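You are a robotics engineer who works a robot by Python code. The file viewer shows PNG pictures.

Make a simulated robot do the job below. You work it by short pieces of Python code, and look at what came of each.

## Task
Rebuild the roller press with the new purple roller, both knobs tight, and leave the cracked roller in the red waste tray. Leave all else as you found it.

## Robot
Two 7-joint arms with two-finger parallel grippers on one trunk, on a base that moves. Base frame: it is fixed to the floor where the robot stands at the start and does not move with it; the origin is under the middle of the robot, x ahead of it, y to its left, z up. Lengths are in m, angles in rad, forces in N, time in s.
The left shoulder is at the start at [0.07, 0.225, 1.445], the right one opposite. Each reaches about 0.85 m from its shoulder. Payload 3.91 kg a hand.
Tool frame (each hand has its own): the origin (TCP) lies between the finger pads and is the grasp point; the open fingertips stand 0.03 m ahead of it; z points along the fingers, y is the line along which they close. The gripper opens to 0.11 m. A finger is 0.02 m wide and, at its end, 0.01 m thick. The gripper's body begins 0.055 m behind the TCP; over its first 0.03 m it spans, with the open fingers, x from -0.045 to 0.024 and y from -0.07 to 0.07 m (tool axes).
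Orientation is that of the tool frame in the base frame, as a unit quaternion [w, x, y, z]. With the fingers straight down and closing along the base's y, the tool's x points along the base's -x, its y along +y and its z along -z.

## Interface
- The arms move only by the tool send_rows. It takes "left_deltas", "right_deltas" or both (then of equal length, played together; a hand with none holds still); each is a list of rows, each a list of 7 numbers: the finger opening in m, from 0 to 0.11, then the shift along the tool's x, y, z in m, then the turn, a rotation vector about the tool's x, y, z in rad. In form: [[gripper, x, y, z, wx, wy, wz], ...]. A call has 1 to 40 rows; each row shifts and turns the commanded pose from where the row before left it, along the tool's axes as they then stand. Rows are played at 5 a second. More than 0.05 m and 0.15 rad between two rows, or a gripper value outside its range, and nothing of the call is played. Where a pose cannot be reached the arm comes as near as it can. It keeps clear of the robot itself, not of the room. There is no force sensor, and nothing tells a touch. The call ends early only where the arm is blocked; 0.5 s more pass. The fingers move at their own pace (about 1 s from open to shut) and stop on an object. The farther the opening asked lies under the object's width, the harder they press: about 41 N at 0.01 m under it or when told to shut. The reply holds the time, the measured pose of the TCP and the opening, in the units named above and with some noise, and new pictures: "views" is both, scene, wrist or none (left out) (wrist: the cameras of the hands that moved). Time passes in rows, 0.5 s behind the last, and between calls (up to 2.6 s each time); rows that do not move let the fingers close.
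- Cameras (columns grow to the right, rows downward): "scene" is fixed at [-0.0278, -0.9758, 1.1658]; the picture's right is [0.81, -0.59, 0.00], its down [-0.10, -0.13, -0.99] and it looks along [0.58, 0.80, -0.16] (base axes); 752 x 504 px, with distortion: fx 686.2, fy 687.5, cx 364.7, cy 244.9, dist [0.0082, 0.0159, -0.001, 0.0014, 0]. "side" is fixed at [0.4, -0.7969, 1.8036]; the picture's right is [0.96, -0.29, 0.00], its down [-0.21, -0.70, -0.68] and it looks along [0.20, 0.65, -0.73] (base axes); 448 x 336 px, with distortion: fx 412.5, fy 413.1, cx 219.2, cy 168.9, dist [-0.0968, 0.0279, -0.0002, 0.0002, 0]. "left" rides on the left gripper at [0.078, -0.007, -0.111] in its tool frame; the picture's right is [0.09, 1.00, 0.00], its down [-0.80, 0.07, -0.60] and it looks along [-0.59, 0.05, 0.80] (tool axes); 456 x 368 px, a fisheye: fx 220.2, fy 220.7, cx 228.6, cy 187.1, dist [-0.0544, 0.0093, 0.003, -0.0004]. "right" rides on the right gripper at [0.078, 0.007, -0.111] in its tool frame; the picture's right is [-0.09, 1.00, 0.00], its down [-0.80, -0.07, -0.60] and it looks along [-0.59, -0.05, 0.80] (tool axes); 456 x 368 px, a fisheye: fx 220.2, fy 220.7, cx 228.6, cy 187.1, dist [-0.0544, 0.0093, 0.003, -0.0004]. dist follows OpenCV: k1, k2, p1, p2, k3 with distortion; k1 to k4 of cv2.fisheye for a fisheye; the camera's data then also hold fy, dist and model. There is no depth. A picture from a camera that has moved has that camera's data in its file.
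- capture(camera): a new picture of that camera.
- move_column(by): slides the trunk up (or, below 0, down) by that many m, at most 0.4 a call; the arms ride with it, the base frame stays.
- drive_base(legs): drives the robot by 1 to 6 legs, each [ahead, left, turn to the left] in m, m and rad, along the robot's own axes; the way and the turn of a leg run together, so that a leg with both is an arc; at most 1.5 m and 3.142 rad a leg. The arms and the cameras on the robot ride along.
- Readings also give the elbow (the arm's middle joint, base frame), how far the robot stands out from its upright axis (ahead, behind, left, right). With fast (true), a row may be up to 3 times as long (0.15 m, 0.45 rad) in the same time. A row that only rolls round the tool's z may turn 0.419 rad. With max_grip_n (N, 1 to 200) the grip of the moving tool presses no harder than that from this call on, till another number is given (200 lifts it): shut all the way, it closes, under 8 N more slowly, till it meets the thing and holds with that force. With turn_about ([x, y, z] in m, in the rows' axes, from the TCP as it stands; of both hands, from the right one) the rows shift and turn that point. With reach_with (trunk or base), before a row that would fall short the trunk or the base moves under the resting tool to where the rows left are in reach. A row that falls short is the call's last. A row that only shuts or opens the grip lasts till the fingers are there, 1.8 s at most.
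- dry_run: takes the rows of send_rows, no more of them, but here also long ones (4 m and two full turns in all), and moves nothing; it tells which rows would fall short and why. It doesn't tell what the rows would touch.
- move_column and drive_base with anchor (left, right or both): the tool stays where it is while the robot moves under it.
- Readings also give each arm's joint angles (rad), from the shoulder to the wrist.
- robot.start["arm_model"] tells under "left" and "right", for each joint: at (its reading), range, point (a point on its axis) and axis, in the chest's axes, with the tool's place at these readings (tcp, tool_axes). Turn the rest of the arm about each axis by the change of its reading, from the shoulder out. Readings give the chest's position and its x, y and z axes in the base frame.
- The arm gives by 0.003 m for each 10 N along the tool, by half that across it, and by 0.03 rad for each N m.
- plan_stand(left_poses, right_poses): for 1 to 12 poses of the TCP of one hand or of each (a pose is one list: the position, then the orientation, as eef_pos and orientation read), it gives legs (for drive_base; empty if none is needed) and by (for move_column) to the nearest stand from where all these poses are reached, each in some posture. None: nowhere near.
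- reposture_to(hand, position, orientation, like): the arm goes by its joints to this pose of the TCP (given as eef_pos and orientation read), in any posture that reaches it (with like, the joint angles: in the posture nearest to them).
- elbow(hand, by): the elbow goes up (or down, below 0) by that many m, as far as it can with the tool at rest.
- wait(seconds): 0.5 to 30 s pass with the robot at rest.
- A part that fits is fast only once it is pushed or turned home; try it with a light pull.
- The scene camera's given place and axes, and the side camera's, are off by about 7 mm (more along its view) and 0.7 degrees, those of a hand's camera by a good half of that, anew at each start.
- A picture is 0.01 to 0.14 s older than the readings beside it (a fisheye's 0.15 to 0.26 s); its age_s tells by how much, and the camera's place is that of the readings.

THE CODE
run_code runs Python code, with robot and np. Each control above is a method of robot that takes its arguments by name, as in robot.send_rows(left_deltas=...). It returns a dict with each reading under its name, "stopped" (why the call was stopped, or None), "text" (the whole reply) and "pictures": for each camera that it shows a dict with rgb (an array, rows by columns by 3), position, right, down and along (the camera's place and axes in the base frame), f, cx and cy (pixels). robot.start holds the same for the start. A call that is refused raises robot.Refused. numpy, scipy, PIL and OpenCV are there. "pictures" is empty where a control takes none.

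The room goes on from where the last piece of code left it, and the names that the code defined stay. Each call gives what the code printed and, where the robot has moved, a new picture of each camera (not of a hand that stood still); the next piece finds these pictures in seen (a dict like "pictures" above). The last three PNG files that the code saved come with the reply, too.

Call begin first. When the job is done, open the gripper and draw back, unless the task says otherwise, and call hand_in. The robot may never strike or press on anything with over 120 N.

Request:
begin()

```text
The code runs in /workdir/runs/start0.
clock: 0.0
left_eef_pos: [0.5891, 0.1957, 1.0273]
left_orientation: [-0.001, -0.001, 1.0, 0.0]
left_grip_width: 0.1097
left_joint angles: [0.49, -0.033, 0.023, 1.216, -0.298, -1.71, 0.291]
left_elbow: [0.2277, 0.2146, 1.1879]
right_eef_pos: [0.4404, -0.1969, 0.9802]
right_orientation: [-0.001, 0.0, 1.0, 0.0]
right_grip_width: 0.1101
right_joint angles: [-0.017, -0.073, 0.082, 1.719, -0.534, -1.712, 0.447]
right_elbow: [0.0856, -0.2045, 1.1444]
trunk travel left (down, up): [-0.94, 0.0]
robot x, y, heading: [-0.0043, 0.0013, -0.002]
stands out: [0.636, 0.265, 0.282, 0.284]
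chest position: [0.0054, -0.0002, 1.4448]
chest axes: [[1.0, 0.0, -0.0037], [0.0, 1.0, 0.0], [0.0037, 0.0, 1.0]]
at 0 s; pictures: scene, right, left, side
```

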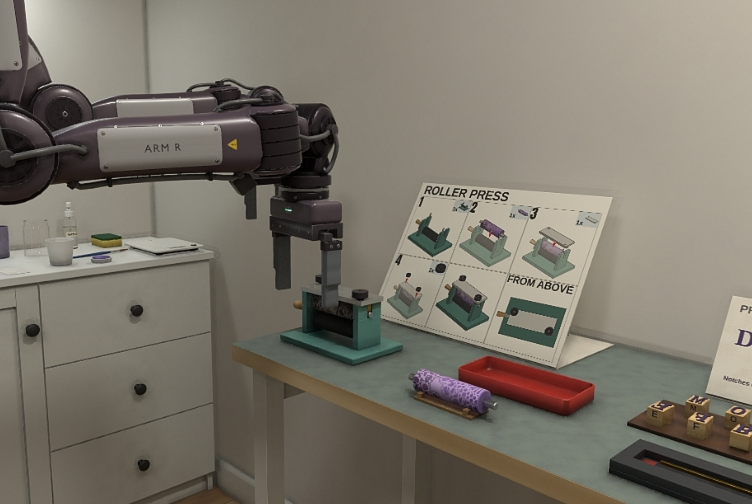

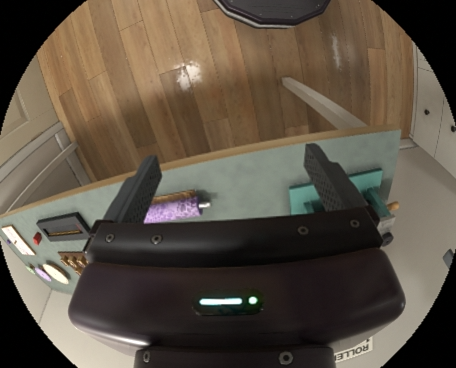

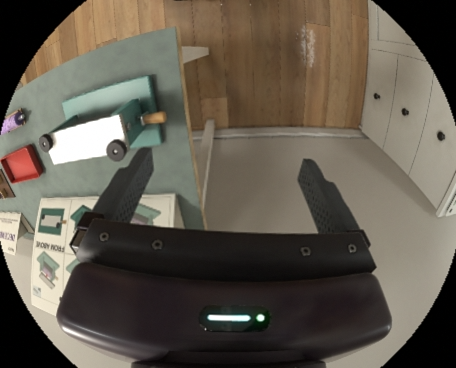

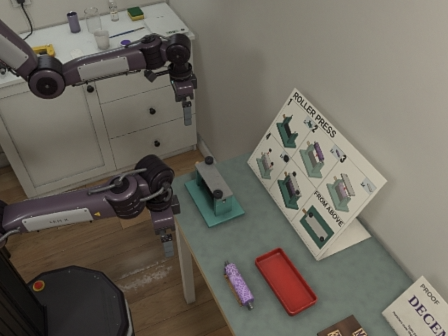

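```python
import numpy as np, cv2, json
from PIL import Image
print(robot.start.keys())
print(robot.start['text'])
for k,v in robot.start['pictures'].items():
    print(k,{a:(b if a!='rgb' else b.shape) for a,b in v.items()})
print(robot.start['arm_model'])
def crop(p,x0,y0,x1,y1,s,name):
    im=Image.fromarray(p['rgb'][y0:y1,x0:x1]).resize((int((x1-x0)*s),int((y1-y0)*s)),Image.LANCZOS); im.save(name)
P=robot.start['pictures']
crop(P['scene'],370,170,630,380,4,'a.png')
crop(P['scene'],260,260,620,440,3.5,'b.png')
crop(P['side'],160,80,400,330,4,'c.png')
```

```text
dict_keys(['stopped', 'text', 'clock', 'left_eef_pos', 'left_orientation', 'left_grip_width', 'left_joint angles', 'left_elbow', 'right_eef_pos', 'right_orientation', 'right_grip_width', 'right_joint angles', 'right_elbow', 'trunk travel left (down, up)', 'robot x, y, heading', 'stands out', 'chest position', 'chest axes', 'pictures', 'arm_model'])
clock: 0.0
left_eef_pos: [0.5891, 0.1957, 1.0273]
left_orientation: [-0.001, -0.001, 1.0, 0.0]
left_grip_width: 0.1097
left_joint angles: [0.49, -0.033, 0.023, 1.216, -0.298, -1.71, 0.291]
left_elbow: [0.2277, 0.2146, 1.1879]
right_eef_pos: [0.4404, -0.1969, 0.9802]
right_orientation: [-0.001, 0.0, 1.0, 0.0]
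right_grip_width: 0.1101
right_joint angles: [-0.017, -0.073, 0.082, 1.719, -0.534, -1.712, 0.447]
right_elbow: [0.0856, -0.2045, 1.1444]
trunk travel left (down, up): [-0.94, 0.0]
robot x, y, heading: [-0.0043, 0.0013, -0.002]
stands out: [0.636, 0.265, 0.282, 0.284]
chest position: [0.0054, -0.0002, 1.4448]
chest axes: [[1.0, 0.0, -0.0037], [0.0, 1.0, 0.0], [0.0037, 0.0, 1.0]]
scene {'position': array([-0.0278, -0.9758,  1.1658]), 'right': array([ 0.8063, -0.5916,  0.    ]), 'down': array([-0.0969, -0.1321, -0.9865]), 'along': array([ 0.5836,  0.7954, -0.1638]), 'f': 686.2, 'cx': 364.7, 'cy': 244.9, 'fy': 687.5, 'dist': array([ 0.0082,  0.0159, -0.001 ,  0.0014,  0.    ]), 'model': 'radial', 'age_s': 0.07, 'rgb': (504, 752, 3)}
right {'position': array([ 0.3627, -0.191 ,  1.0929]), 'right': array([8.93e-02, 9.96e-01, 1.00e-04]), 'down': array([ 0.8011, -0.0719,  0.5941]), 'along': array([ 0.5918, -0.053 , -0.8044]), 'f': 220.2, 'cx': 228.6, 'cy': 187.1, 'fy': 220.7, 'dist': array([-0.0544,  0.0093,  0.003 , -0.0004]), 'model': 'fisheye', 'age_s': 0.215, 'rgb': (368, 456, 3)}
left {'position': array([0.5111, 0.1887, 1.1396]), 'right': array([-0.0887,  0.9961,  0.0019]), 'down': array([0.8016, 0.0702, 0.5936]), 'along': array([ 0.5912,  0.0542, -0.8047]), 'f': 220.2, 'cx': 228.6, 'cy': 187.1, 'fy': 220.7, 'dist': array([-0.0544,  0.0093,  0.003 , -0.0004]), 'model': 'fisheye', 'age_s': 0.195, 'rgb': (368, 456, 3)}
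side {'position': array([ 0.4   , -0.7969,  1.8036]), 'right': array([ 0.9565, -0.2916,  0.    ]), 'down': array([-0.2127, -0.6976, -0.6842]), 'along': array([ 0.1995,  0.6544, -0.7293]), 'f': 412.5, 'cx': 219.2, 'cy': 168.9, 'fy': 413.1, 'dist': array([-0.0968,  0.0279, -0.0002,  0.0002,  0.    ]), 'model': 'radial', 'age_s': 0.077, 'rgb': (336, 448, 3)}
{'left': {'at': [0.49114, -0.03351, 0.02356, 1.21562, -0.29897, -1.70955, 0.29147], 'range': [[-1.15192, 2.96706], [-0.40143, 2.56563], [-2.56563, 2.56563], [0.03491, 2.51327], [-1.46608, 1.46608], [-2.00713, 2.00713], [-3.00197, 3.00197]], 'point': [[0.0646, 0.155, 0.0004], [0.0646, 0.225, 0.0004], [0.1073, 0.2219, -0.0787], [0.2246, 0.2154, -0.2539], [0.5096, 0.2175, -0.2342], [0.5807, 0.1962, -0.2234], [0.5811, 0.1962, -0.2784]], 'axis': [[0.0, -1.0, 0.0], [0.88, 0.0, 0.4749], [-0.4746, 0.0336, 0.8795], [0.0047, -0.9992, 0.0407], [-0.139, 0.0396, 0.9895], [-0.2871, -0.9579, -0.002], [-0.0065, -0.0001, 1.0]], 'slides': [False, False, False, False, False, False, False], 'tcp': [0.5819, 0.1962, -0.4134], 'tool_axes': [[-1.0, -0.0002, -0.0065], [-0.0002, 1.0, 0.0001], [0.0065, 0.0001, -1.0]]}, 'right': {'at': [-0.0171, -0.074, 0.08168, 1.71897, -0.53442, -1.71269, 0.4468], 'range': [[-1.15192, 2.96706], [-0.40143, 2.56563], [-2.56563, 2.56563], [0.03491, 2.51327], [-1.46608, 1.46608], [-2.00713, 2.00713], [-3.00197, 3.00197]], 'point': [[0.0646, -0.155, 0.0004], [0.0646, -0.225, 0.0004], [0.0634, -0.2184, -0.0893], [0.0806, -0.2045, -0.2991], [0.3647, -0.2293, -0.2824], [0.4316, -0.1973, -0.2714], [0.4319, -0.1973, -0.3264]], 'axis': [[0.0, -1.0, 0.0], [-0.9999, 0.0, 0.0133], [-0.0133, 0.0739, -0.9972], [-0.0826, -0.9939, -0.0725], [0.1339, 0.061, -0.9891], [0.4319, -0.9019, 0.0028], [0.0065, 0.0, -1.0]], 'slides': [False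, False, False, False, False, False, False], 'tcp': [0.4328, -0.1973, -0.4613], 'tool_axes': [[-1.0, 0.0001, -0.0065], [0.0001, 1.0, 0.0], [0.0065, 0.0, -1.0]]}}
at 0 s; pictures: a.png, b.png, c.png
```

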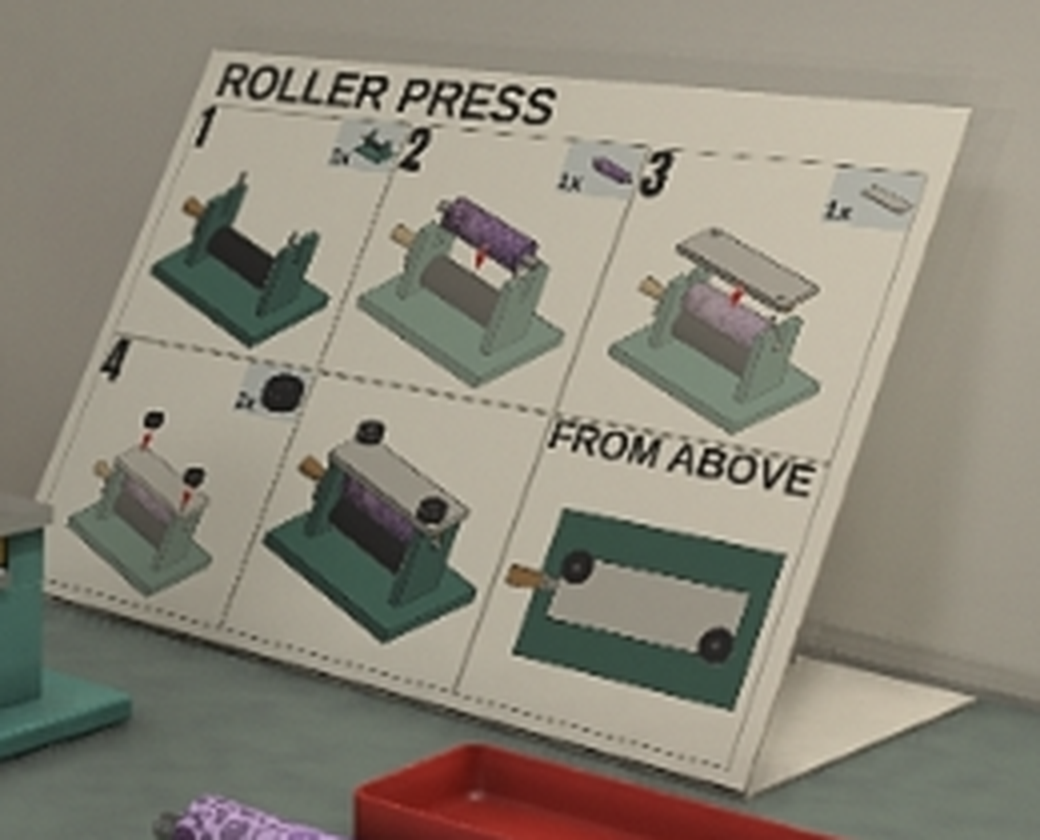

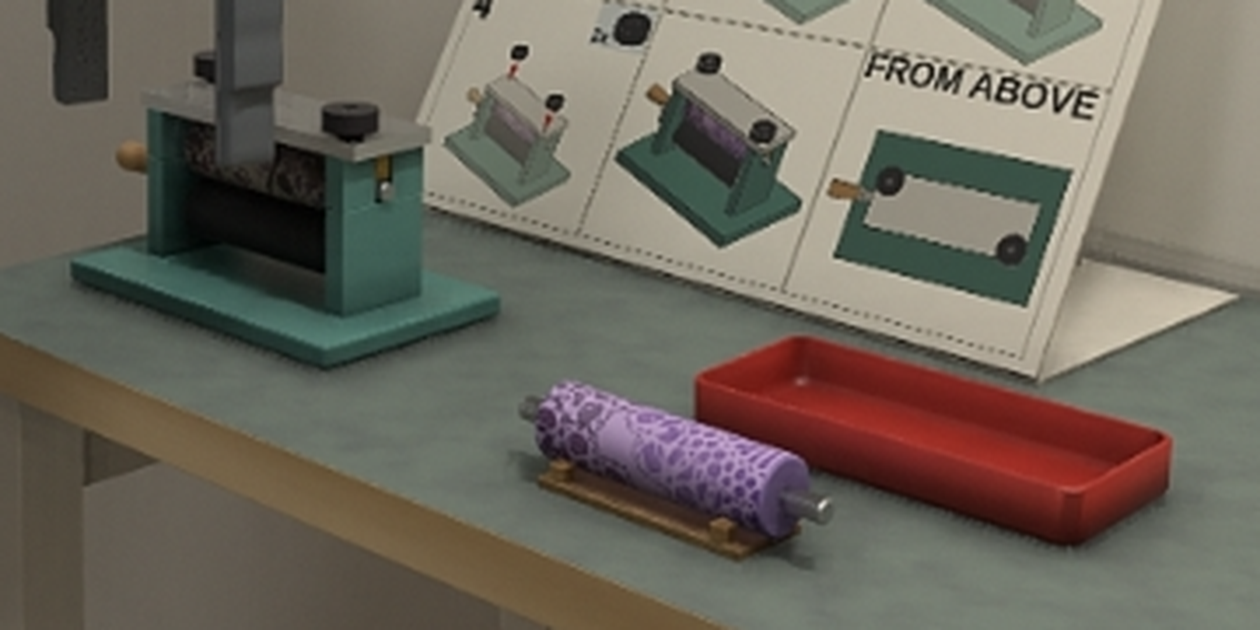

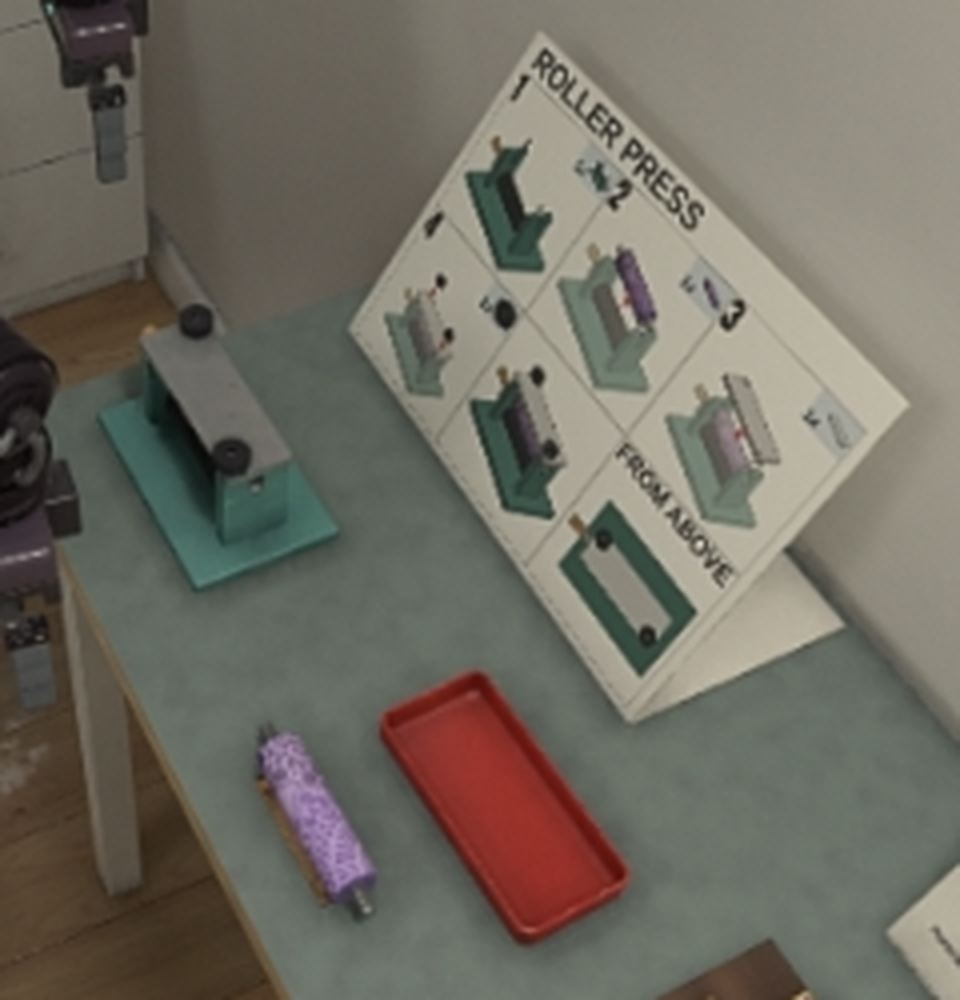

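```python
from scipy.spatial.transform import Rotation as Rot
def ray(p,u,v):
    K=np.array([[p['f'],0,p['cx']],[0,p.get('fy',p['f']),p['cy']],[0,0,1.]])
    pt=np.array([[[u,v]]],float)
    if p['model']=='fisheye': n=cv2.fisheye.undistortPoints(pt,K,np.array(p['dist'],float))[0,0]
    else: n=cv2.undistortPoints(pt,K,np.array(p['dist'],float))[0,0]
    d=n[0]*np.array(p['right'])+n[1]*np.array(p['down'])+np.array(p['along'])
    return np.array(p['position']),d/np.linalg.norm(d)
def proj(p,X):
    X=np.atleast_2d(np.array(X,float))-p['position']
    c=np.stack([X@p['right'],X@p['down'],X@p['along']],1)
    K=np.array([[p['f'],0,p['cx']],[0,p.get('fy',p['f']),p['cy']],[0,0,1.]])
    if p['model']=='fisheye':
        r=np.hypot(c[:,0],c[:,1]); th=np.arctan2(r,c[:,2]); k=p['dist']
        td=th*(1+k[0]*th**2+k[1]*th**4+k[2]*th**6+k[3]*th**8)
        s=td/np.maximum(r,1e-12)
        return np.stack([K[0,0]*c[:,0]*s+K[0,2],K[1,1]*c[:,1]*s+K[1,2]],1)
    o,_=cv2.projectPoints(c,np.zeros(3),np.zeros(3),K,np.array(p['dist'],float))
    return o[:,0]
def tri(obs):
    A=np.zeros((3,3));b=np.zeros(3);rs=[ray(*o) for o in obs]
    for o,d in rs:
        M=np.eye(3)-np.outer(d,d);A+=M;b+=M@o
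    X=np.linalg.solve(A,b)
    return X,[round(float(np.linalg.norm(np.cross(X-o,d))),4) for o,d in rs]
def onz(p,u,v,z):
    o,d=ray(p,u,v);return o+d*(z-o[2])/d[2]
np.set_printoptions(precision=4,suppress=True)
S,D,L,R=P['scene'],P['side'],P['left'],P['right']
def sb(x,y):return (S,260+x/3.5-.5,260+y/3.5-.5)
def sc(x,y):return (D,160+x/4-.5,80+y/4-.5)
print('knob near',tri([sb(350,108),sc(231,451),(L,44,142)]))
print('knob near',tri([sb(350,108),sc(231,451)]))
print('knob far',tri([sb(218,58),sc(196,316),(L,116,151)]))
print('base corner near',tri([sb(325,350),sc(198,584)]))
print('base corner right',tri([sb(498,295),sc(339,528)]))
print('base corner left',tri([sb(72,260),sc(98,412)]))
print('roller end',tri([sb(825,512),sc(365,912)]))
print('roller end2',tri([sb(525,407),sc(266,730)]))
print('tray',tri([sb(1072,492),sc(525,935)]),tri([sb(1170,435),sc(630,875)]),tri([sb(800,338),sc(480,672)]),tri([sb(697,378),sc(381,715)]))
print('sheet',tri([sb(1038,380),sc(632,722)]),tri([(S,370+970/4,170+108/4),sc(908,405)]),tri([(S,370+213/4,170+50/4),sc(541,32)]))
```

```text
knob near (array([ 0.6156, -0.0825,  0.9103]), [0.003, 0.0036, 0.0032])
knob near (array([ 0.6151, -0.0806,  0.908 ]), [0.0028, 0.0028])
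knob far (array([0.6308, 0.0556, 0.9084]), [0.0029, 0.0048, 0.0045])
base corner near (array([ 0.579 , -0.1123,  0.8053]), [0.0019, 0.0019])
base corner right (array([ 0.6956, -0.0941,  0.805 ]), [0.0023, 0.0023])
base corner left (array([0.5482, 0.0687, 0.8096]), [0.0024, 0.0024])
roller end (array([ 0.6083, -0.3921,  0.814 ]), [0.0021, 0.0021])
roller end2 (array([ 0.5867, -0.2479,  0.816 ]), [0.0, 0.0])
tray (array([ 0.698 , -0.4355,  0.8142]), [0.0007, 0.0007]) (array([ 0.7793, -0.4194,  0.8139]), [0.0017, 0.0017]) (array([ 0.745 , -0.2492,  0.8151]), [0.0019, 0.0019]) (array([ 0.6669, -0.2626,  0.8168]), [0.0027, 0.0027])
sheet (array([ 0.8397, -0.307 ,  0.7922]), [0.0022, 0.0022]) (array([ 0.9878, -0.2883,  1.0562]), [0.0044, 0.0044]) (array([0.9264, 0.1241, 1.0597]), [0.0051, 0.0051])
at 0 s; pictures: none, as the robot has not moved
```

```python
R0=Rot.from_quat([0,1,0,0])
def q2R(q): return Rot.from_quat([q[1],q[2],q[3],q[0]])
def R2q(R): q=R.as_quat(); return [float(q[3]),float(q[0]),float(q[1]),float(q[2])]
def Rd(yaw=0,pitch=0,roll=0):
    # degrees; pitch>0: fingers tip forward (+x of yawed frame); roll>0: fingers tip toward +y
    return Rot.from_euler('z',yaw,degrees=True)*Rot.from_euler('x',roll,degrees=True)*Rot.from_euler('y',-pitch,degrees=True)*R0
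st={'last':robot.start}
grip={'left':0.11,'right':0.11}
def upd(r):
    if 'left_eef_pos' in r: st['last']=r
    if r.get('stopped'): print('STOPPED:',r['stopped'])
    return r
def pose(h):
    r=st['last']; return np.array(r[h+'_eef_pos'],float),q2R(r[h+'_orientation'])
cmd={h:pose(h) for h in('left','right')}
def mkrows(p0,Ra,p1,Rb,g,v=0.03,w=0.12):
    rv=(Ra.inv()*Rb).as_rotvec()
    n=max(1,int(np.ceil(max(np.linalg.norm(p1-p0)/v,np.linalg.norm(rv)/w))))
    rows=[];Rc=Ra
    for i in range(n):
        d=Rc.inv().apply((p1-p0)/n)
        rows.append([float(g)]+[float(x) for x in d]+[float(x) for x in rv/n]); Rc=Rc*Rot.from_rotvec(rv/n)
    return rows
def send(h,rows,**kw):
    for i in range(0,len(rows),40):
        r=upd(robot.send_rows(**{h+'_deltas':rows[i:i+40]},**kw))
        if r.get('stopped'): break
    return r
def show(h):
    p,Rr=pose(h);r=st['last']
    print(h,'pos',p,'z',Rr.apply([0,0,1]),'yaw %.1f'%np.degrees(np.arctan2(-Rr.apply([0,1,0])[0],Rr.apply([0,1,0])[1])),'grip',r[h+'_grip_width'],'q',r[h+'_joint angles'])
def go(h,p,Rb=None,g=None,v=0.03,w=0.12,quiet=False,frm='meas',**kw):
    p0,Ra=pose(h) if frm=='meas' else cmd[h]
    if Rb is None: Rb=cmd[h][1]
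    if g is not None: grip[h]=g
    p=np.array(p,float)
    r=send(h,mkrows(p0,Ra,p,Rb,grip[h],v,w),**kw)
    cmd[h]=(p,Rb)
    if not quiet:
        show(h); p1,R1=pose(h); print('  err mm',(p1-p)*1000,'deg',np.degrees((R1*Rb.inv()).as_rotvec()))
    return r
shots={}
def cap(c,name=None):
    r=robot.capture(camera=c); upd(r); p=r['pictures'][c]
    if c in('left','right'): p['tcp']=pose(c)
    p['cam']=c
    if name: shots[name]=p
    return p
def up(p,name,box=None,s=2.5):
    if box is None: box=(0,0,p['rgb'].shape[1],p['rgb'].shape[0])
    crop(p,*box,s,name)
r=go('left',[0.56,0.27,1.05],Rd(0))
r=go('right',[0.44,-0.197,1.03],Rd(0))
r=go('right',[0.62,-0.013,1.0],Rd(9.6))
print(r['text'])
robot.wait(seconds=0.5)
p=cap('right','r1'); up(p,'a.png'); print(p['tcp'][0],p['position'])
```

```text
left pos [0.5646 0.254  1.0454] z [-0.002  0.002 -1.   ] yaw 0.1 grip 0.1097 q [0.517, -0.066, 0.365, 1.257, -1.0, -1.848, 0.689]
  err mm [  4.6 -16.   -4.6] deg [0.1146 0.1146 0.1146]
right pos [ 0.4391 -0.198   0.9835] z [-0.002  0.    -1.   ] yaw -0.0 grip 0.1101 q [-0.017, -0.082, 0.087, 1.735, -0.536, -1.73, 0.44]
  err mm [ -0.9  -1.  -46.5] deg [0.     0.1146 0.    ]
right pos [ 0.6204 -0.0123  1.0031] z [ 0.004   0.0003 -1.    ] yaw 9.4 grip 0.1101 q [0.785, -0.225, -0.269, 0.661, -0.307, -1.459, 0.49]
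  err mm [0.4 0.7 3.1] deg [ 0.0192 -0.2283 -0.1964]
clock: 6.5
left_eef_pos: [0.5645, 0.2539, 1.0447]
left_orientation: [0.0, -0.001, 1.0, 0.001]
left_grip_width: 0.1097
left_joint angles: [0.511, -0.068, 0.365, 1.265, -1.0, -1.852, 0.693]
left_elbow: [0.2323, 0.2102, 1.1918]
right_eef_pos: [0.6204, -0.0123, 1.0031]
right_orientation: [0.002, -0.082, 0.997, 0.0]
right_grip_width: 0.1101
right_joint angles: [0.785, -0.225, -0.269, 0.661, -0.307, -1.459, 0.49]
right_elbow: [0.2884, -0.1509, 1.2517]
right joints allow a turn about the tool's z of: [0.524, -4.014]
trunk travel left (down, up): [-0.94, 0.0]
robot x, y, heading: [-0.0043, 0.0013, -0.002]
stands out: [0.672, 0.265, 0.357, 0.29]
chest position: [0.0066, 0.0009, 1.4454]
chest axes: [[1.0, 0.0, -0.0046], [0.0, 1.0, -0.0008], [0.0046, 0.0008, 1.0]]
[ 0.6204 -0.0123  1.0031] [ 0.5417 -0.0182  1.1145]
at 7 s; pictures: scene, right, left, side, a.png
```

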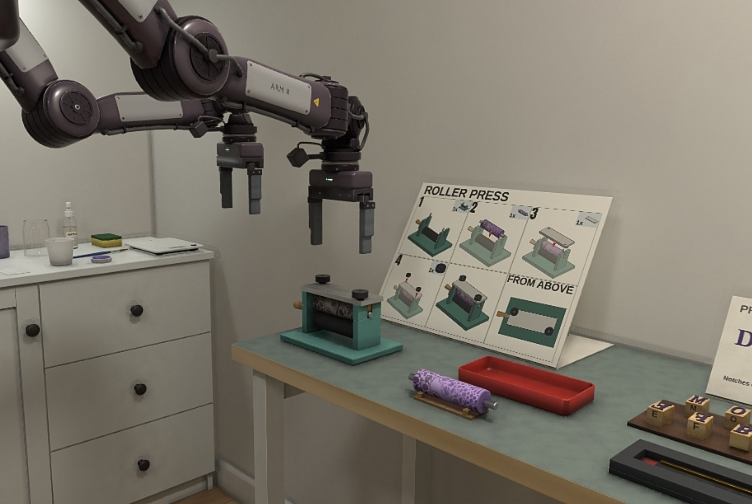

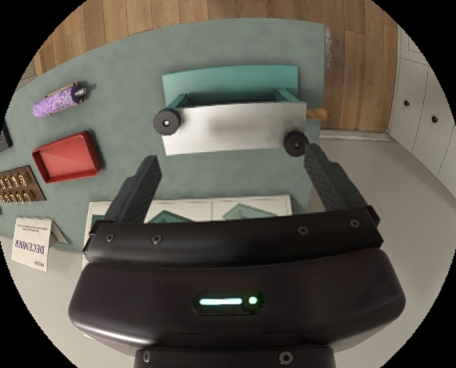

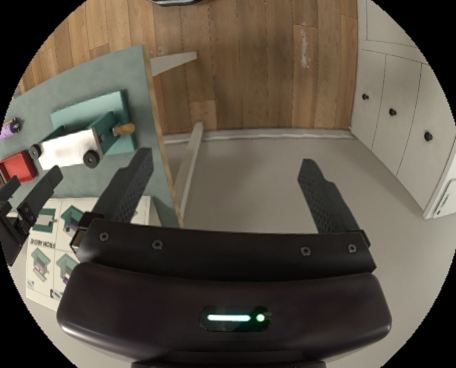

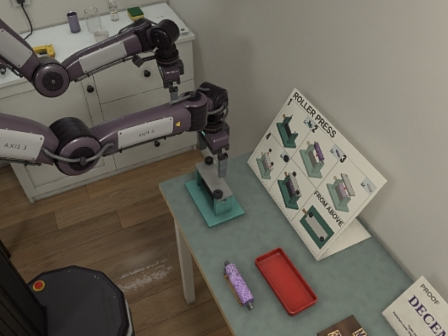

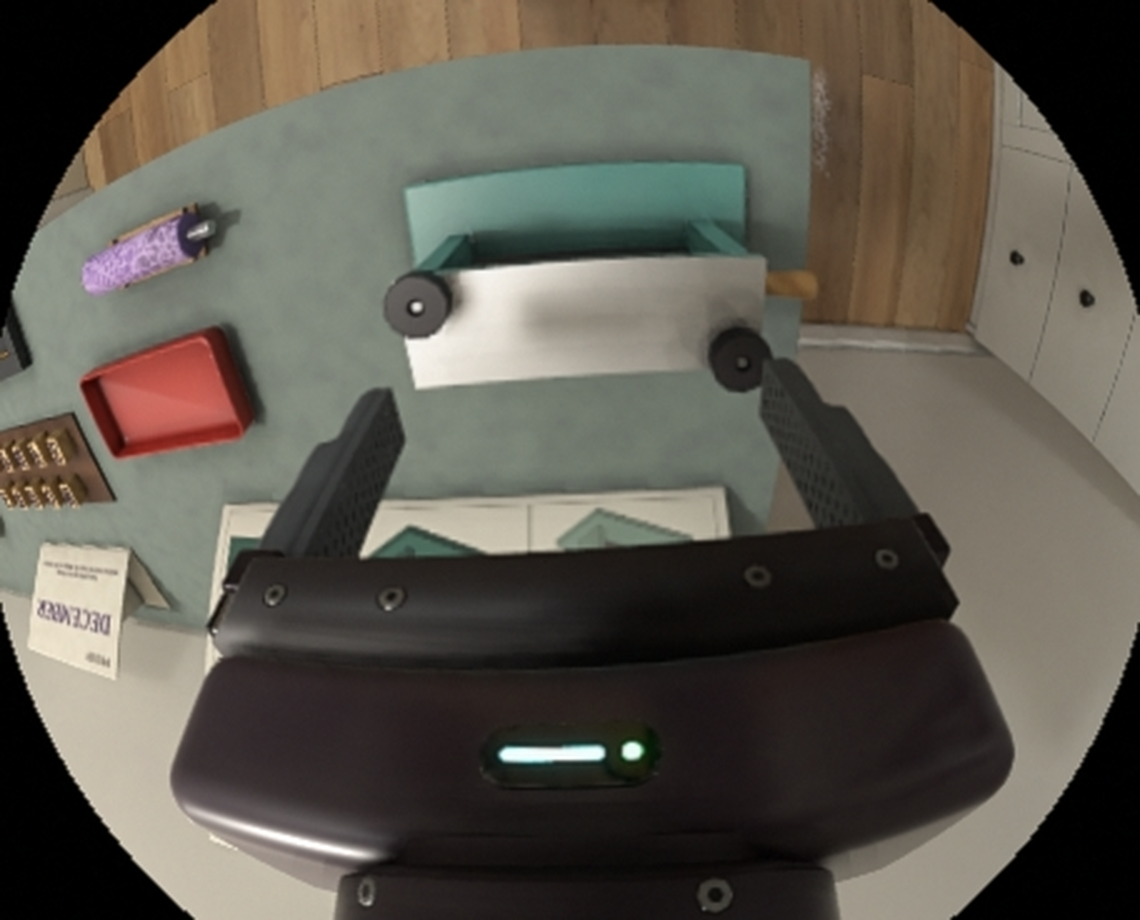

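```python
r=robot.dry_run(right_deltas=[[0.11,0,0,0,0,0,0.3]]*12); print(r['text']); print(r.keys())
r=robot.dry_run(right_deltas=[[0.11,0,0,0,0,0,-0.3]]*18); print(r['text'])
r=robot.dry_run(right_deltas=[[0.11,0,0,-0.02,0,0,0]]*10); print(r['text'])
r=robot.dry_run(left_deltas=[[0.11,0,0.02,-0.005,0,0,0]]*5); print(r['text'])
```

```text
right hand would fall short: row 10, 11, 12 (row 10: the arm would meet the robot's body; short by 0.0 m and 0.192 rad; another posture of the arm reaches the last pose; with reach_with the robot looks for a place from which the rows are in reach)
dict_keys(['stopped', 'text', 'right hand would fall short', 'pictures'])
right hand would fall short: row 14, 15, 16, 17, 18 (row 14: joint 4, 7 at its end (1 is at the shoulder); short by 0.002 m and 0.105 rad; another posture of the arm reaches the last pose; with reach_with the robot looks for a place from which the rows are in reach)
right hand would fall short: row 10 (row 10: joint 5, 6 at its end (1 is at the shoulder); short by 0.011 m and 0.0 rad; another posture of the arm reaches the last pose; with reach_with the robot looks for a place from which the rows are in reach)
left hand would fall short: row 1, 2, 3, 4, 5 (row 1: the arm would meet the robot's body; short by 0.021 m and 0.0 rad; another posture of the arm reaches the last pose; with reach_with the robot looks for a place from which the rows are in reach)
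at 7 s; pictures: scene, side
```

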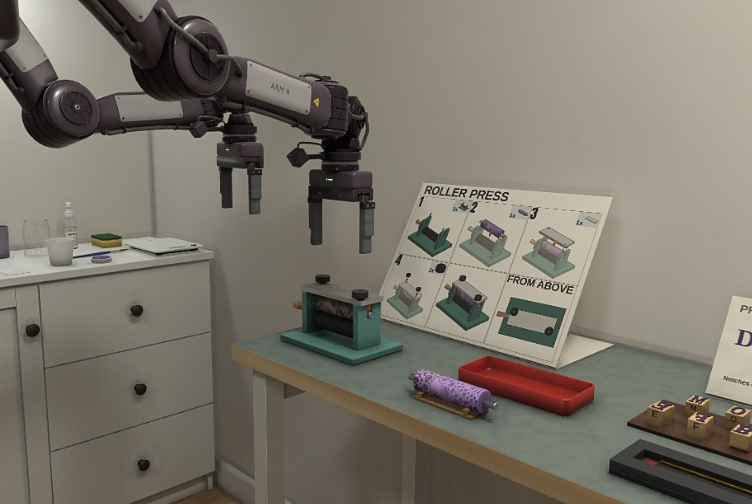

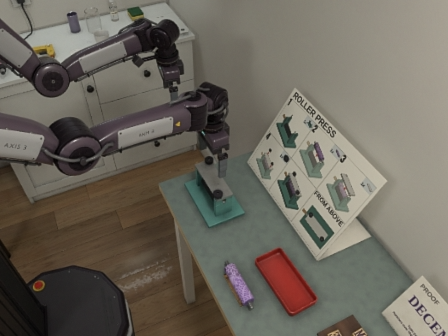

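```python
def upd(r):
    if 'left_eef_pos' in r: st['last']=r
    if r.get('stopped'): print('STOPPED:',r['stopped'])
    for k in r:
        if 'short' in k: print('SHORT:',k,r[k])
    return r
r=go('right',[0.58,-0.08,1.0],Rd(9.6))
r=upd(robot.drive_base(legs=[[0.10,0.012,0.168]]))
print(r['text'])
cmd={h:pose(h) for h in('left','right')}
```

```text
right pos [ 0.5799 -0.0802  0.9999] z [ 0.004   0.0003 -1.    ] yaw 9.9 grip 0.1101 q [0.522, -0.12, -0.175, 1.082, -0.433, -1.613, 0.471]
  err mm [-0.1 -0.2 -0.1] deg [ 0.0192 -0.2284  0.27  ]
clock: 10.1
left_eef_pos: [0.6134, 0.3662, 1.0443]
left_orientation: [-0.002, -0.085, 0.996, 0.001]
left_grip_width: 0.1097
left_joint angles: [0.513, -0.068, 0.367, 1.262, -1.0, -1.852, 0.691]
left_elbow: [0.2929, 0.2674, 1.1916]
right_eef_pos: [0.6825, 0.0399, 1.0006]
right_orientation: [0.0, -0.17, 0.985, -0.001]
right_grip_width: 0.1101
right_joint angles: [0.52, -0.122, -0.173, 1.084, -0.433, -1.618, 0.471]
right_elbow: [0.3594, -0.1241, 1.1982]
trunk travel left (down, up): [-0.94, 0.0]
robot x, y, heading: [0.1011, 0.0236, 0.169]
stands out: [0.632, 0.265, 0.357, 0.285]
chest position: [0.1061, 0.0239, 1.4446]
chest axes: [[0.9859, 0.1672, -0.0053], [-0.1672, 0.9859, -0.0008], [0.005, 0.0017, 1.0]]
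at 10 s; pictures: scene, right, left, side
```

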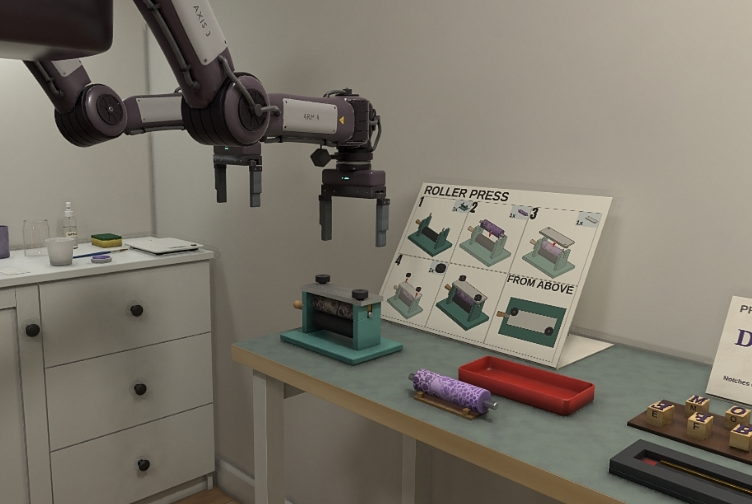

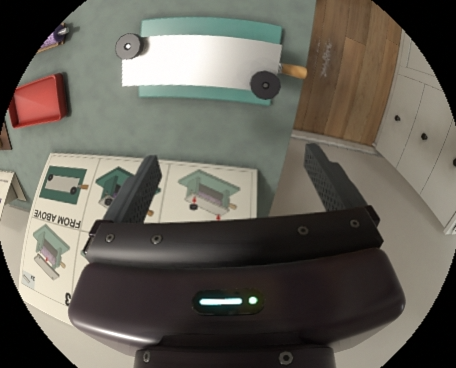

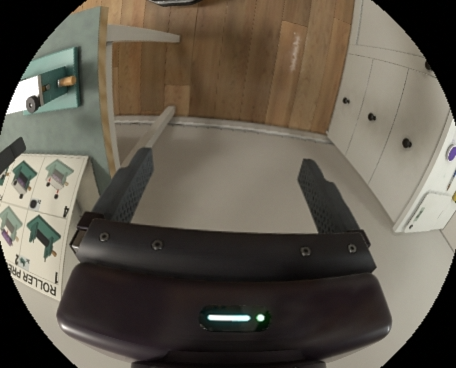

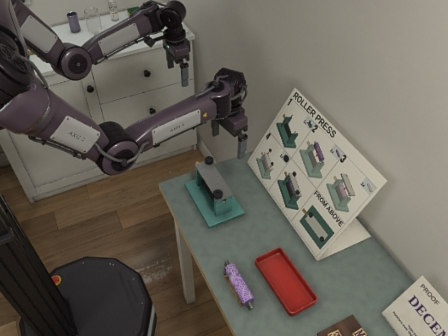

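```python
def avgcap(h,name=None,n=3):
    robot.wait(seconds=0.5)
    ps=[cap(h) for i in range(n)]
    p=dict(ps[-1]); p['rgb']=np.mean([q['rgb'].astype(float) for q in ps],0).round().astype(np.uint8)
    p['tcp']=(np.mean([q['tcp'][0] for q in ps],0),Rot.concatenate([q['tcp'][1] for q in ps]).mean())
    for k in('position','right','down','along'): p[k]=np.mean([q[k] for q in ps],0)
    p['spread']=np.std([q['tcp'][0] for q in ps],0)
    if name: shots[name]=p
    return p
views=[([0.65,-0.01,0.97],Rd(9.6)),([0.61,-0.05,0.97],Rd(9.6)),([0.62,-0.04,0.975],Rd(-40)),([0.62,-0.03,0.975],Rd(-85)),([0.62,0.0,0.975],Rd(55)),([0.62,0.0,0.975],Rd(100)),([0.61,-0.02,0.975],Rd(145)),([0.60,-0.02,0.975],Rd(189.6))]
for i,(pp,RR) in enumerate(views):
    if i==4: go('right',[0.62,-0.02,0.975],Rd(0),w=0.14,quiet=True)
    go('right',pp,RR,w=0.14); p=avgcap('right','c%d'%i); print(p['spread'])
def mosaic(ps,name,cols=2,box=(60,0,400,230),s=2):
    ims=[np.array(Image.fromarray(p['rgb'][box[1]:box[3],box[0]:box[2]]).resize((int((box[2]-box[0])*s),int((box[3]-box[1])*s)),Image.LANCZOS)) for p in ps]
    while len(ims)%cols: ims.append(np.zeros_like(ims[0]))
    Image.fromarray(np.vstack([np.hstack(ims[i:i+cols]) for i in range(0,len(ims),cols)])).save(name)
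mosaic([shots['c%d'%i] for i in range(4)],'a.png');mosaic([shots['c%d'%i] for i in range(4,8)],'b.png')
```

```text
right pos [ 0.652  -0.0098  0.9695] z [-0.0017 -0.0041 -1.    ] yaw 9.4 grip 0.1101 q [0.344, -0.063, -0.136, 1.255, -0.394, -1.604, 0.546]
  err mm [ 2.   0.2 -0.5] deg [-0.2379  0.095  -0.1964]
[0. 0. 0.]
right pos [ 0.6091 -0.0515  0.9699] z [ 0.0015  0.0061 -1.    ] yaw 9.5 grip 0.1101 q [0.155, -0.051, -0.051, 1.496, -0.445, -1.655, 0.503]
  err mm [-0.9 -1.5 -0.1] deg [ 0.352  -0.0854 -0.0822]
[0. 0. 0.]
right pos [ 0.6199 -0.0385  0.975 ] z [ 0.0005 -0.0044 -1.    ] yaw -39.9 grip 0.1101 q [0.188, -0.031, -0.182, 1.473, -0.012, -1.662, 1.058]
  err mm [-0.1  1.5  0. ] deg [-0.2546 -0.0293  0.1219]
[0. 0. 0.]
right pos [ 0.6182 -0.0296  0.9749] z [-0.0057 -0.0003 -1.    ] yaw -84.9 grip 0.1101 q [0.213, -0.03, -0.283, 1.443, 0.38, -1.662, 1.555]
  err mm [-1.8  0.4 -0.1] deg [-0.0141  0.3238  0.1058]
[0. 0. 0.]
right pos [ 0.6219 -0.0007  0.9751] z [-0.0008 -0.0027 -1.    ] yaw 55.0 grip 0.1101 q [0.297, -0.082, -0.091, 1.323, -0.777, -1.648, 0.093]
  err mm [ 1.9 -0.7  0.1] deg [-0.1545  0.0487  0.0261]
[0. 0. 0.]
right pos [ 0.6195 -0.0003  0.9748] z [ 0.0041  0.0018 -1.    ] yaw 100.0 grip 0.1101 q [0.382, -0.08, -0.035, 1.213, -1.246, -1.634, -0.267]
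  err mm [-0.5 -0.3 -0.2] deg [ 0.1019 -0.2351 -0.0219]
[0. 0. 0.]
right pos [ 0.609  -0.0198  0.9741] z [-0.0044 -0.0007 -1.    ] yaw 144.8 grip 0.1101 q [0.321, -0.101, 0.038, 1.29, -1.236, -1.684, -1.133]
  err mm [-1.   0.2 -0.9] deg [-0.0404  0.2531 -0.1662]
[0. 0. 0.]
right pos [ 0.6012 -0.0209  0.9741] z [ 0.0058  0.0025 -1.    ] yaw -170.2 grip 0.1101 q [0.281, -0.108, 0.042, 1.344, -1.237, -1.691, -1.92]
  err mm [ 1.2 -0.9 -0.9] deg [ 0.143  -0.3331  0.1558]
[0. 0. 0.]
at 29 s; pictures: scene, right, side, a.png, b.png
```

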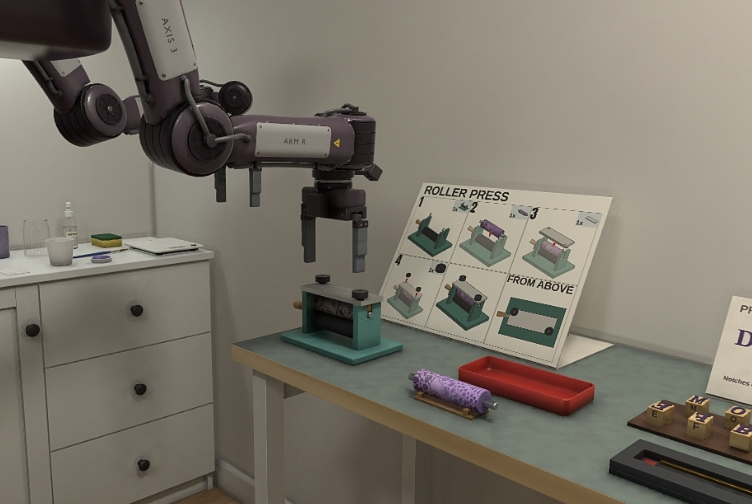

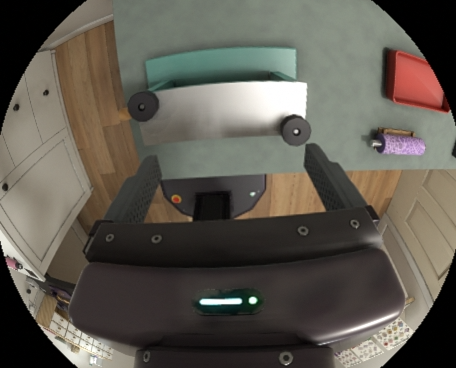

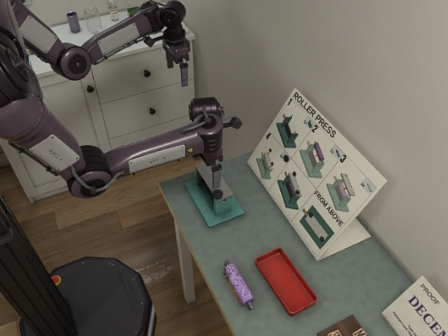

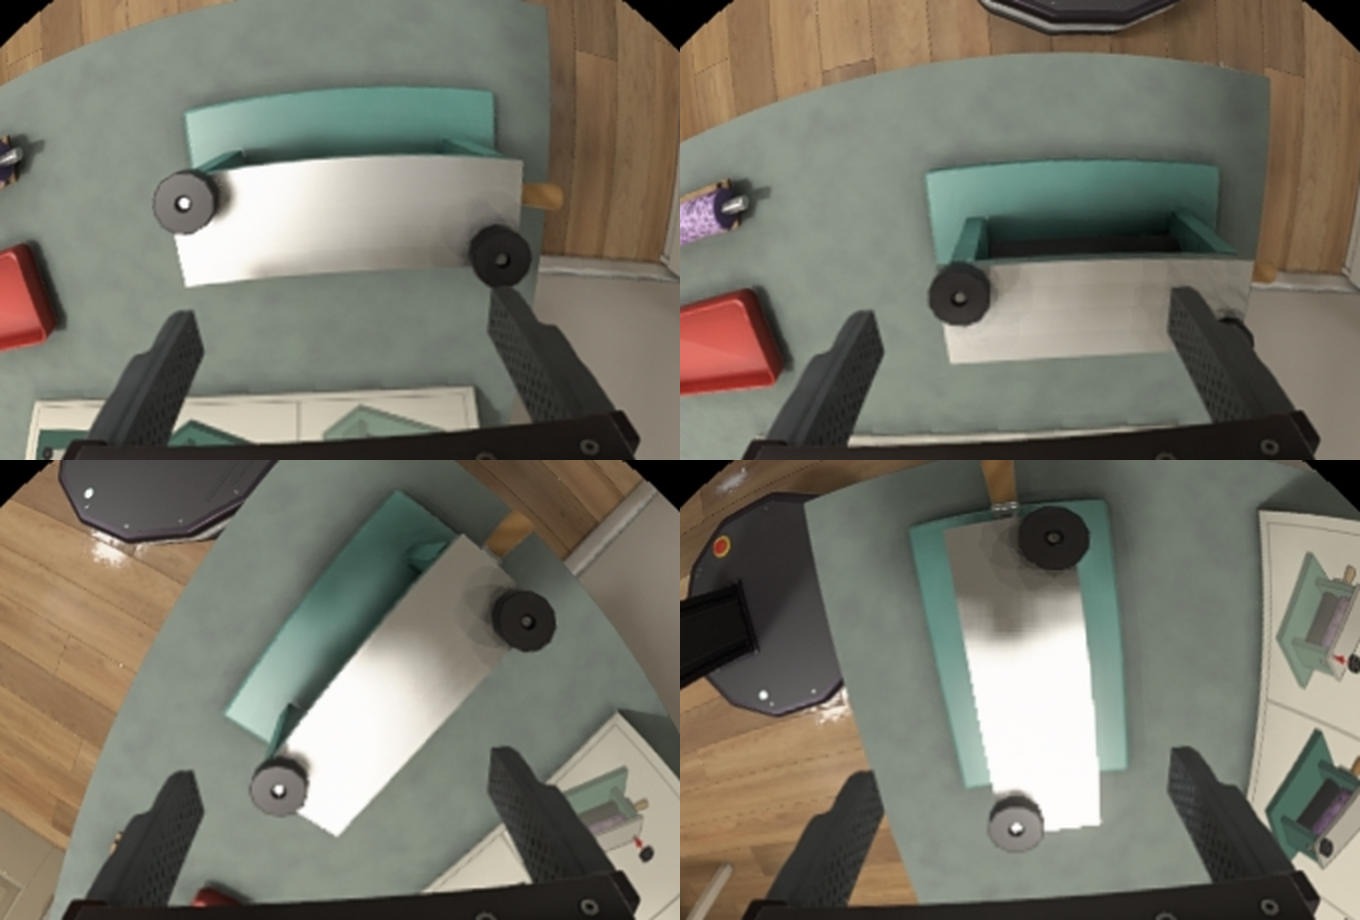

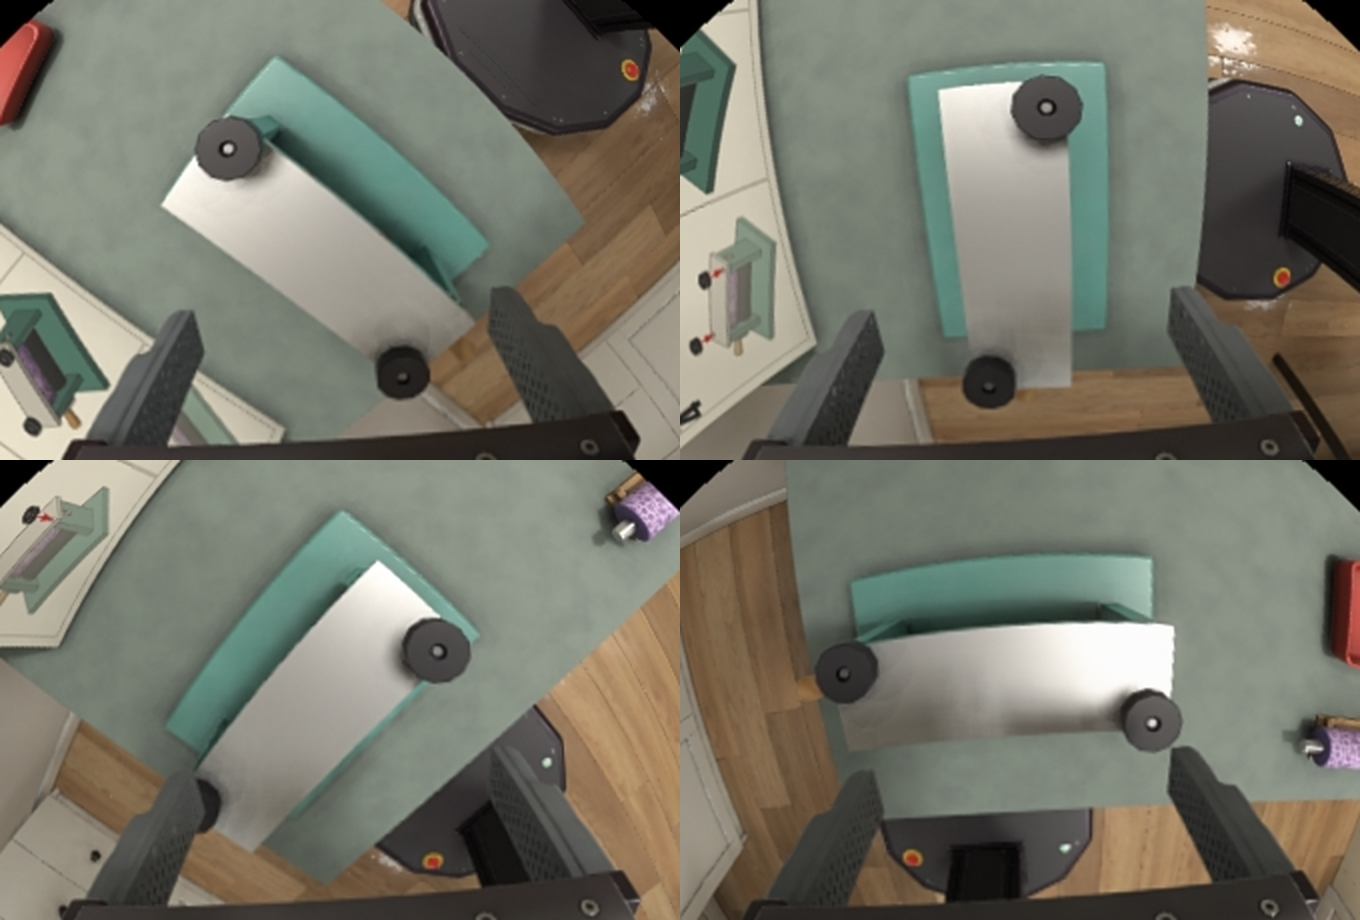

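```python
from scipy.optimize import least_squares
r=robot.capture(camera='right'); print(r.keys()); print(r['text'])
ob={0:dict(kA=(184,203),kB=(502,259),T1=(186,287),T2=(522,160),B1=(186,113),B2=(493,93)),
1:dict(kA=(959,298),T1=(950,364),T2=(1253,260),B1=(926,173),B2=(1218,167)),
2:dict(kA=(279,790),kB=(528,622),T1=(337,836),T2=(464,535),B1=(225,714),B2=(399,490)),
3:dict(kA=(1016,828),kB=(1054,538),T1=(1101,824),T2=(944,531),B1=(965,787),B2=(910,527),B3=(1105,500),B4=(1127,768)),
4:dict(kA=(227,149),kB=(403,377),T1=(161,205),T2=(474,320),B1=(276,56),B2=(489,245)),
5:dict(kA=(1046,107),kB=(989,386),T1=(938,89),T2=(1071,386),B1=(1104,63),B2=(1105,328),B4=(908,76),B3=(944,337)),
6:dict(kA=(437,651),T1=(378,561),T2=(251,851),B4=(342,510),B1=(480,636),B3=(166,725)),
7:dict(kA=(1152,723),kB=(843,673),T1=(1173,626),T2=(849,751),B4=(1152,557),B3=(852,582))}
OB=[]
for i,d in ob.items():
    for k,(x,y) in d.items(): OB.append(('c%d'%i,k,60+(x%680)/2-.5,(y%460)/2-.5))
def corr(p,d):
    q=dict(p);M=np.stack([p['right'],p['down'],p['along']],1)
    U,_,Vt=np.linalg.svd(M);M=U@Vt
    q['position']=p['position']+M@d[:3];M2=M@Rot.from_rotvec(d[3:6]).as_matrix()
    q['right'],q['down'],q['along']=M2.T;return q
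names=sorted({o[1] for o in OB})
X0=[tri([(shots[s],u,v) for s,k2,u,v in OB if k2==k])[0] for k in names]
def res(x):
    cs={s:corr(shots[s],x[:6]) for s in {o[0] for o in OB}}
    X=dict(zip(names,x[6:].reshape(-1,3)))
    return np.concatenate([proj(cs[s],X[k])[0]-(u,v) for s,k,u,v in OB]+[x[:3]/0.004*.5,x[3:6]/0.007*.5])
x0=np.r_[np.zeros(6),np.ravel(X0)];print('before',np.std(res(x0)))
so=least_squares(res,x0,x_scale=0.001);print('after',np.std(so.fun),so.x[:6])
cov=np.linalg.inv(so.jac.T@so.jac)*np.var(so.fun);print(np.sqrt(np.diag(cov))[:9])
for k,X in zip(names,so.x[6:].reshape(-1,3)):print(k,X)
for s in range(8): print(s,np.array([so.fun[2*i:2*i+2] for i,o in enumerate(OB) if o[0]=='c%d'%s]).mean(0))
CAL={'right':so.x[:6].copy()}
```

```text
dict_keys(['stopped', 'text', 'taken', 'pictures'])
taken
before 0.9576036525189573
after 0.5050434489309625 [-0.0006  0.0027  0.0007  0.0064 -0.0045  0.001 ]
[0.0004 0.0024 0.0032 0.0028 0.0028 0.0035 0.0005 0.0006 0.0043]
B1 [ 0.5809 -0.1082  0.8198]
B2 [0.5549 0.0735 0.8179]
B3 [0.6684 0.089  0.8196]
B4 [ 0.6943 -0.0921  0.819 ]
T1 [ 0.6603 -0.081   0.9049]
T2 [0.5891 0.0618 0.9032]
kA [ 0.6176 -0.0754  0.9163]
kB [0.6321 0.0561 0.917 ]
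0 [0.189  0.3389]
1 [0.0404 0.2003]
2 [-0.5853 -0.4383]
3 [-0.1715  0.0567]
4 [0.2251 0.3504]
5 [ 0.1409 -0.4056]
6 [-0.6577  0.3457]
7 [ 0.7625 -0.3359]
at 29 s; pictures: none, as the robot has not moved
```

```python
TC={}
for h in('left','right'):
    p=P[h];t=np.array(robot.start[h+'_eef_pos']);Rr=q2R(robot.start[h+'_orientation'])
    TC[h]=(Rr.inv().apply(p['position']-t),Rr.inv().as_matrix()@np.stack([p['right'],p['down'],p['along']],1))
print(TC)
def avgcap(h,name=None,n=3):
    ps=[]
    for i in range(n):
        upd(robot.wait(seconds=0.5)); ps.append(cap(h))
    p=dict(ps[-1]); p['rgb']=np.mean([q['rgb'].astype(float) for q in ps],0).round().astype(np.uint8)
    p['tcp']=(np.mean([q['tcp'][0] for q in ps],0),Rot.concatenate([q['tcp'][1] for q in ps]).mean())
    for k in('position','right','down','along'): p[k]=np.mean([q[k] for q in ps],0)
    p['spread']=np.r_[np.std([q['tcp'][0] for q in ps],0),np.std([q['position'] for q in ps],0),np.std([q['along'] for q in ps],0)]*1000
    if name: shots[name]=p
    return p
go('right',[0.62,-0.08,0.985],Rd(100),w=0.14,quiet=True)
go('right',[0.635,-0.10,0.965],Rd(100,30),w=0.14);p=avgcap('right','t0');print(p['spread'])
go('right',[0.64,-0.16,0.90],Rd(100,35),w=0.14);p=avgcap('right','t1');print(p['spread'])
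go('right',[0.62,-0.12,0.985],Rd(100,10),w=0.14,quiet=True)
go('right',[0.60,-0.04,0.98],Rd(9.6,10),w=0.14,quiet=True)
go('right',[0.58,-0.02,0.96],Rd(9.6,30),w=0.14);p=avgcap('right','t2');print(p['spread'])
go('right',[0.62,-0.02,0.985],Rd(9.6,0,25),w=0.14);p=avgcap('right','t3');print(p['spread'])
mosaic([shots['t%d'%i] for i in range(4)],'a.png')
```

```text
{'left': (array([ 0.0782, -0.0068, -0.1121]), array([[ 0.0867, -0.8005, -0.5929],
       [ 0.9963,  0.0686,  0.053 ],
       [-0.0017, -0.5952,  0.8035]])), 'right': (array([ 0.0779,  0.0059, -0.1125]), array([[-0.0893, -0.7999, -0.5934],
       [ 0.996 , -0.0719, -0.053 ],
       [-0.0003, -0.5957,  0.8032]]))}
right pos [ 0.636  -0.1004  0.963 ] z [-0.0898  0.4974 -0.8629] yaw 100.2 grip 0.1101 q [0.553, -0.216, 0.998, 1.038, -1.384, -1.777, -0.935]
  err mm [ 1.  -0.4 -2. ] deg [0.3555 0.0555 0.25  ]
[0.0471 0.     0.     0.0471 0.     0.     0.0816 0.0471 0.1886]
right pos [ 0.6413 -0.1611  0.9011] z [-0.0976  0.5715 -0.8147] yaw 100.0 grip 0.1101 q [0.515, 0.07, 0.871, 0.691, -1.131, -1.464, -1.216]
  err mm [ 1.3 -1.1  1.1] deg [ 0.4667 -0.1302 -0.016 ]
[0.0471 0.     0.0471 0.0471 0.     0.0471 0.     0.     0.0471]
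right pos [ 0.5786 -0.019   0.9608] z [ 0.4916  0.0787 -0.8672] yaw 9.6 grip 0.1101 q [0.557, 0.714, -1.244, 1.758, -0.48, -1.035, 1.735]
  err mm [-1.4  1.   0.8] deg [-0.3373  0.0866  0.0489]
[0.9428 0.2625 0.1247 0.0471 0.0471 0.     0.0471 0.0471 0.0471]
right pos [ 0.62   -0.0208  0.9854] z [-0.0745  0.4244 -0.9024] yaw 9.5 grip 0.1101 q [0.682, 0.548, -0.819, 1.255, -1.299, -0.316, 1.861]
  err mm [ 0.  -0.8  0.4] deg [ 0.4839  0.27   -0.0315]
[0.17   0.     0.0471 0.1886 0.     0.0471 0.2828 0.0943 0.17  ]
at 52 s; pictures: scene, right, side, a.png
```

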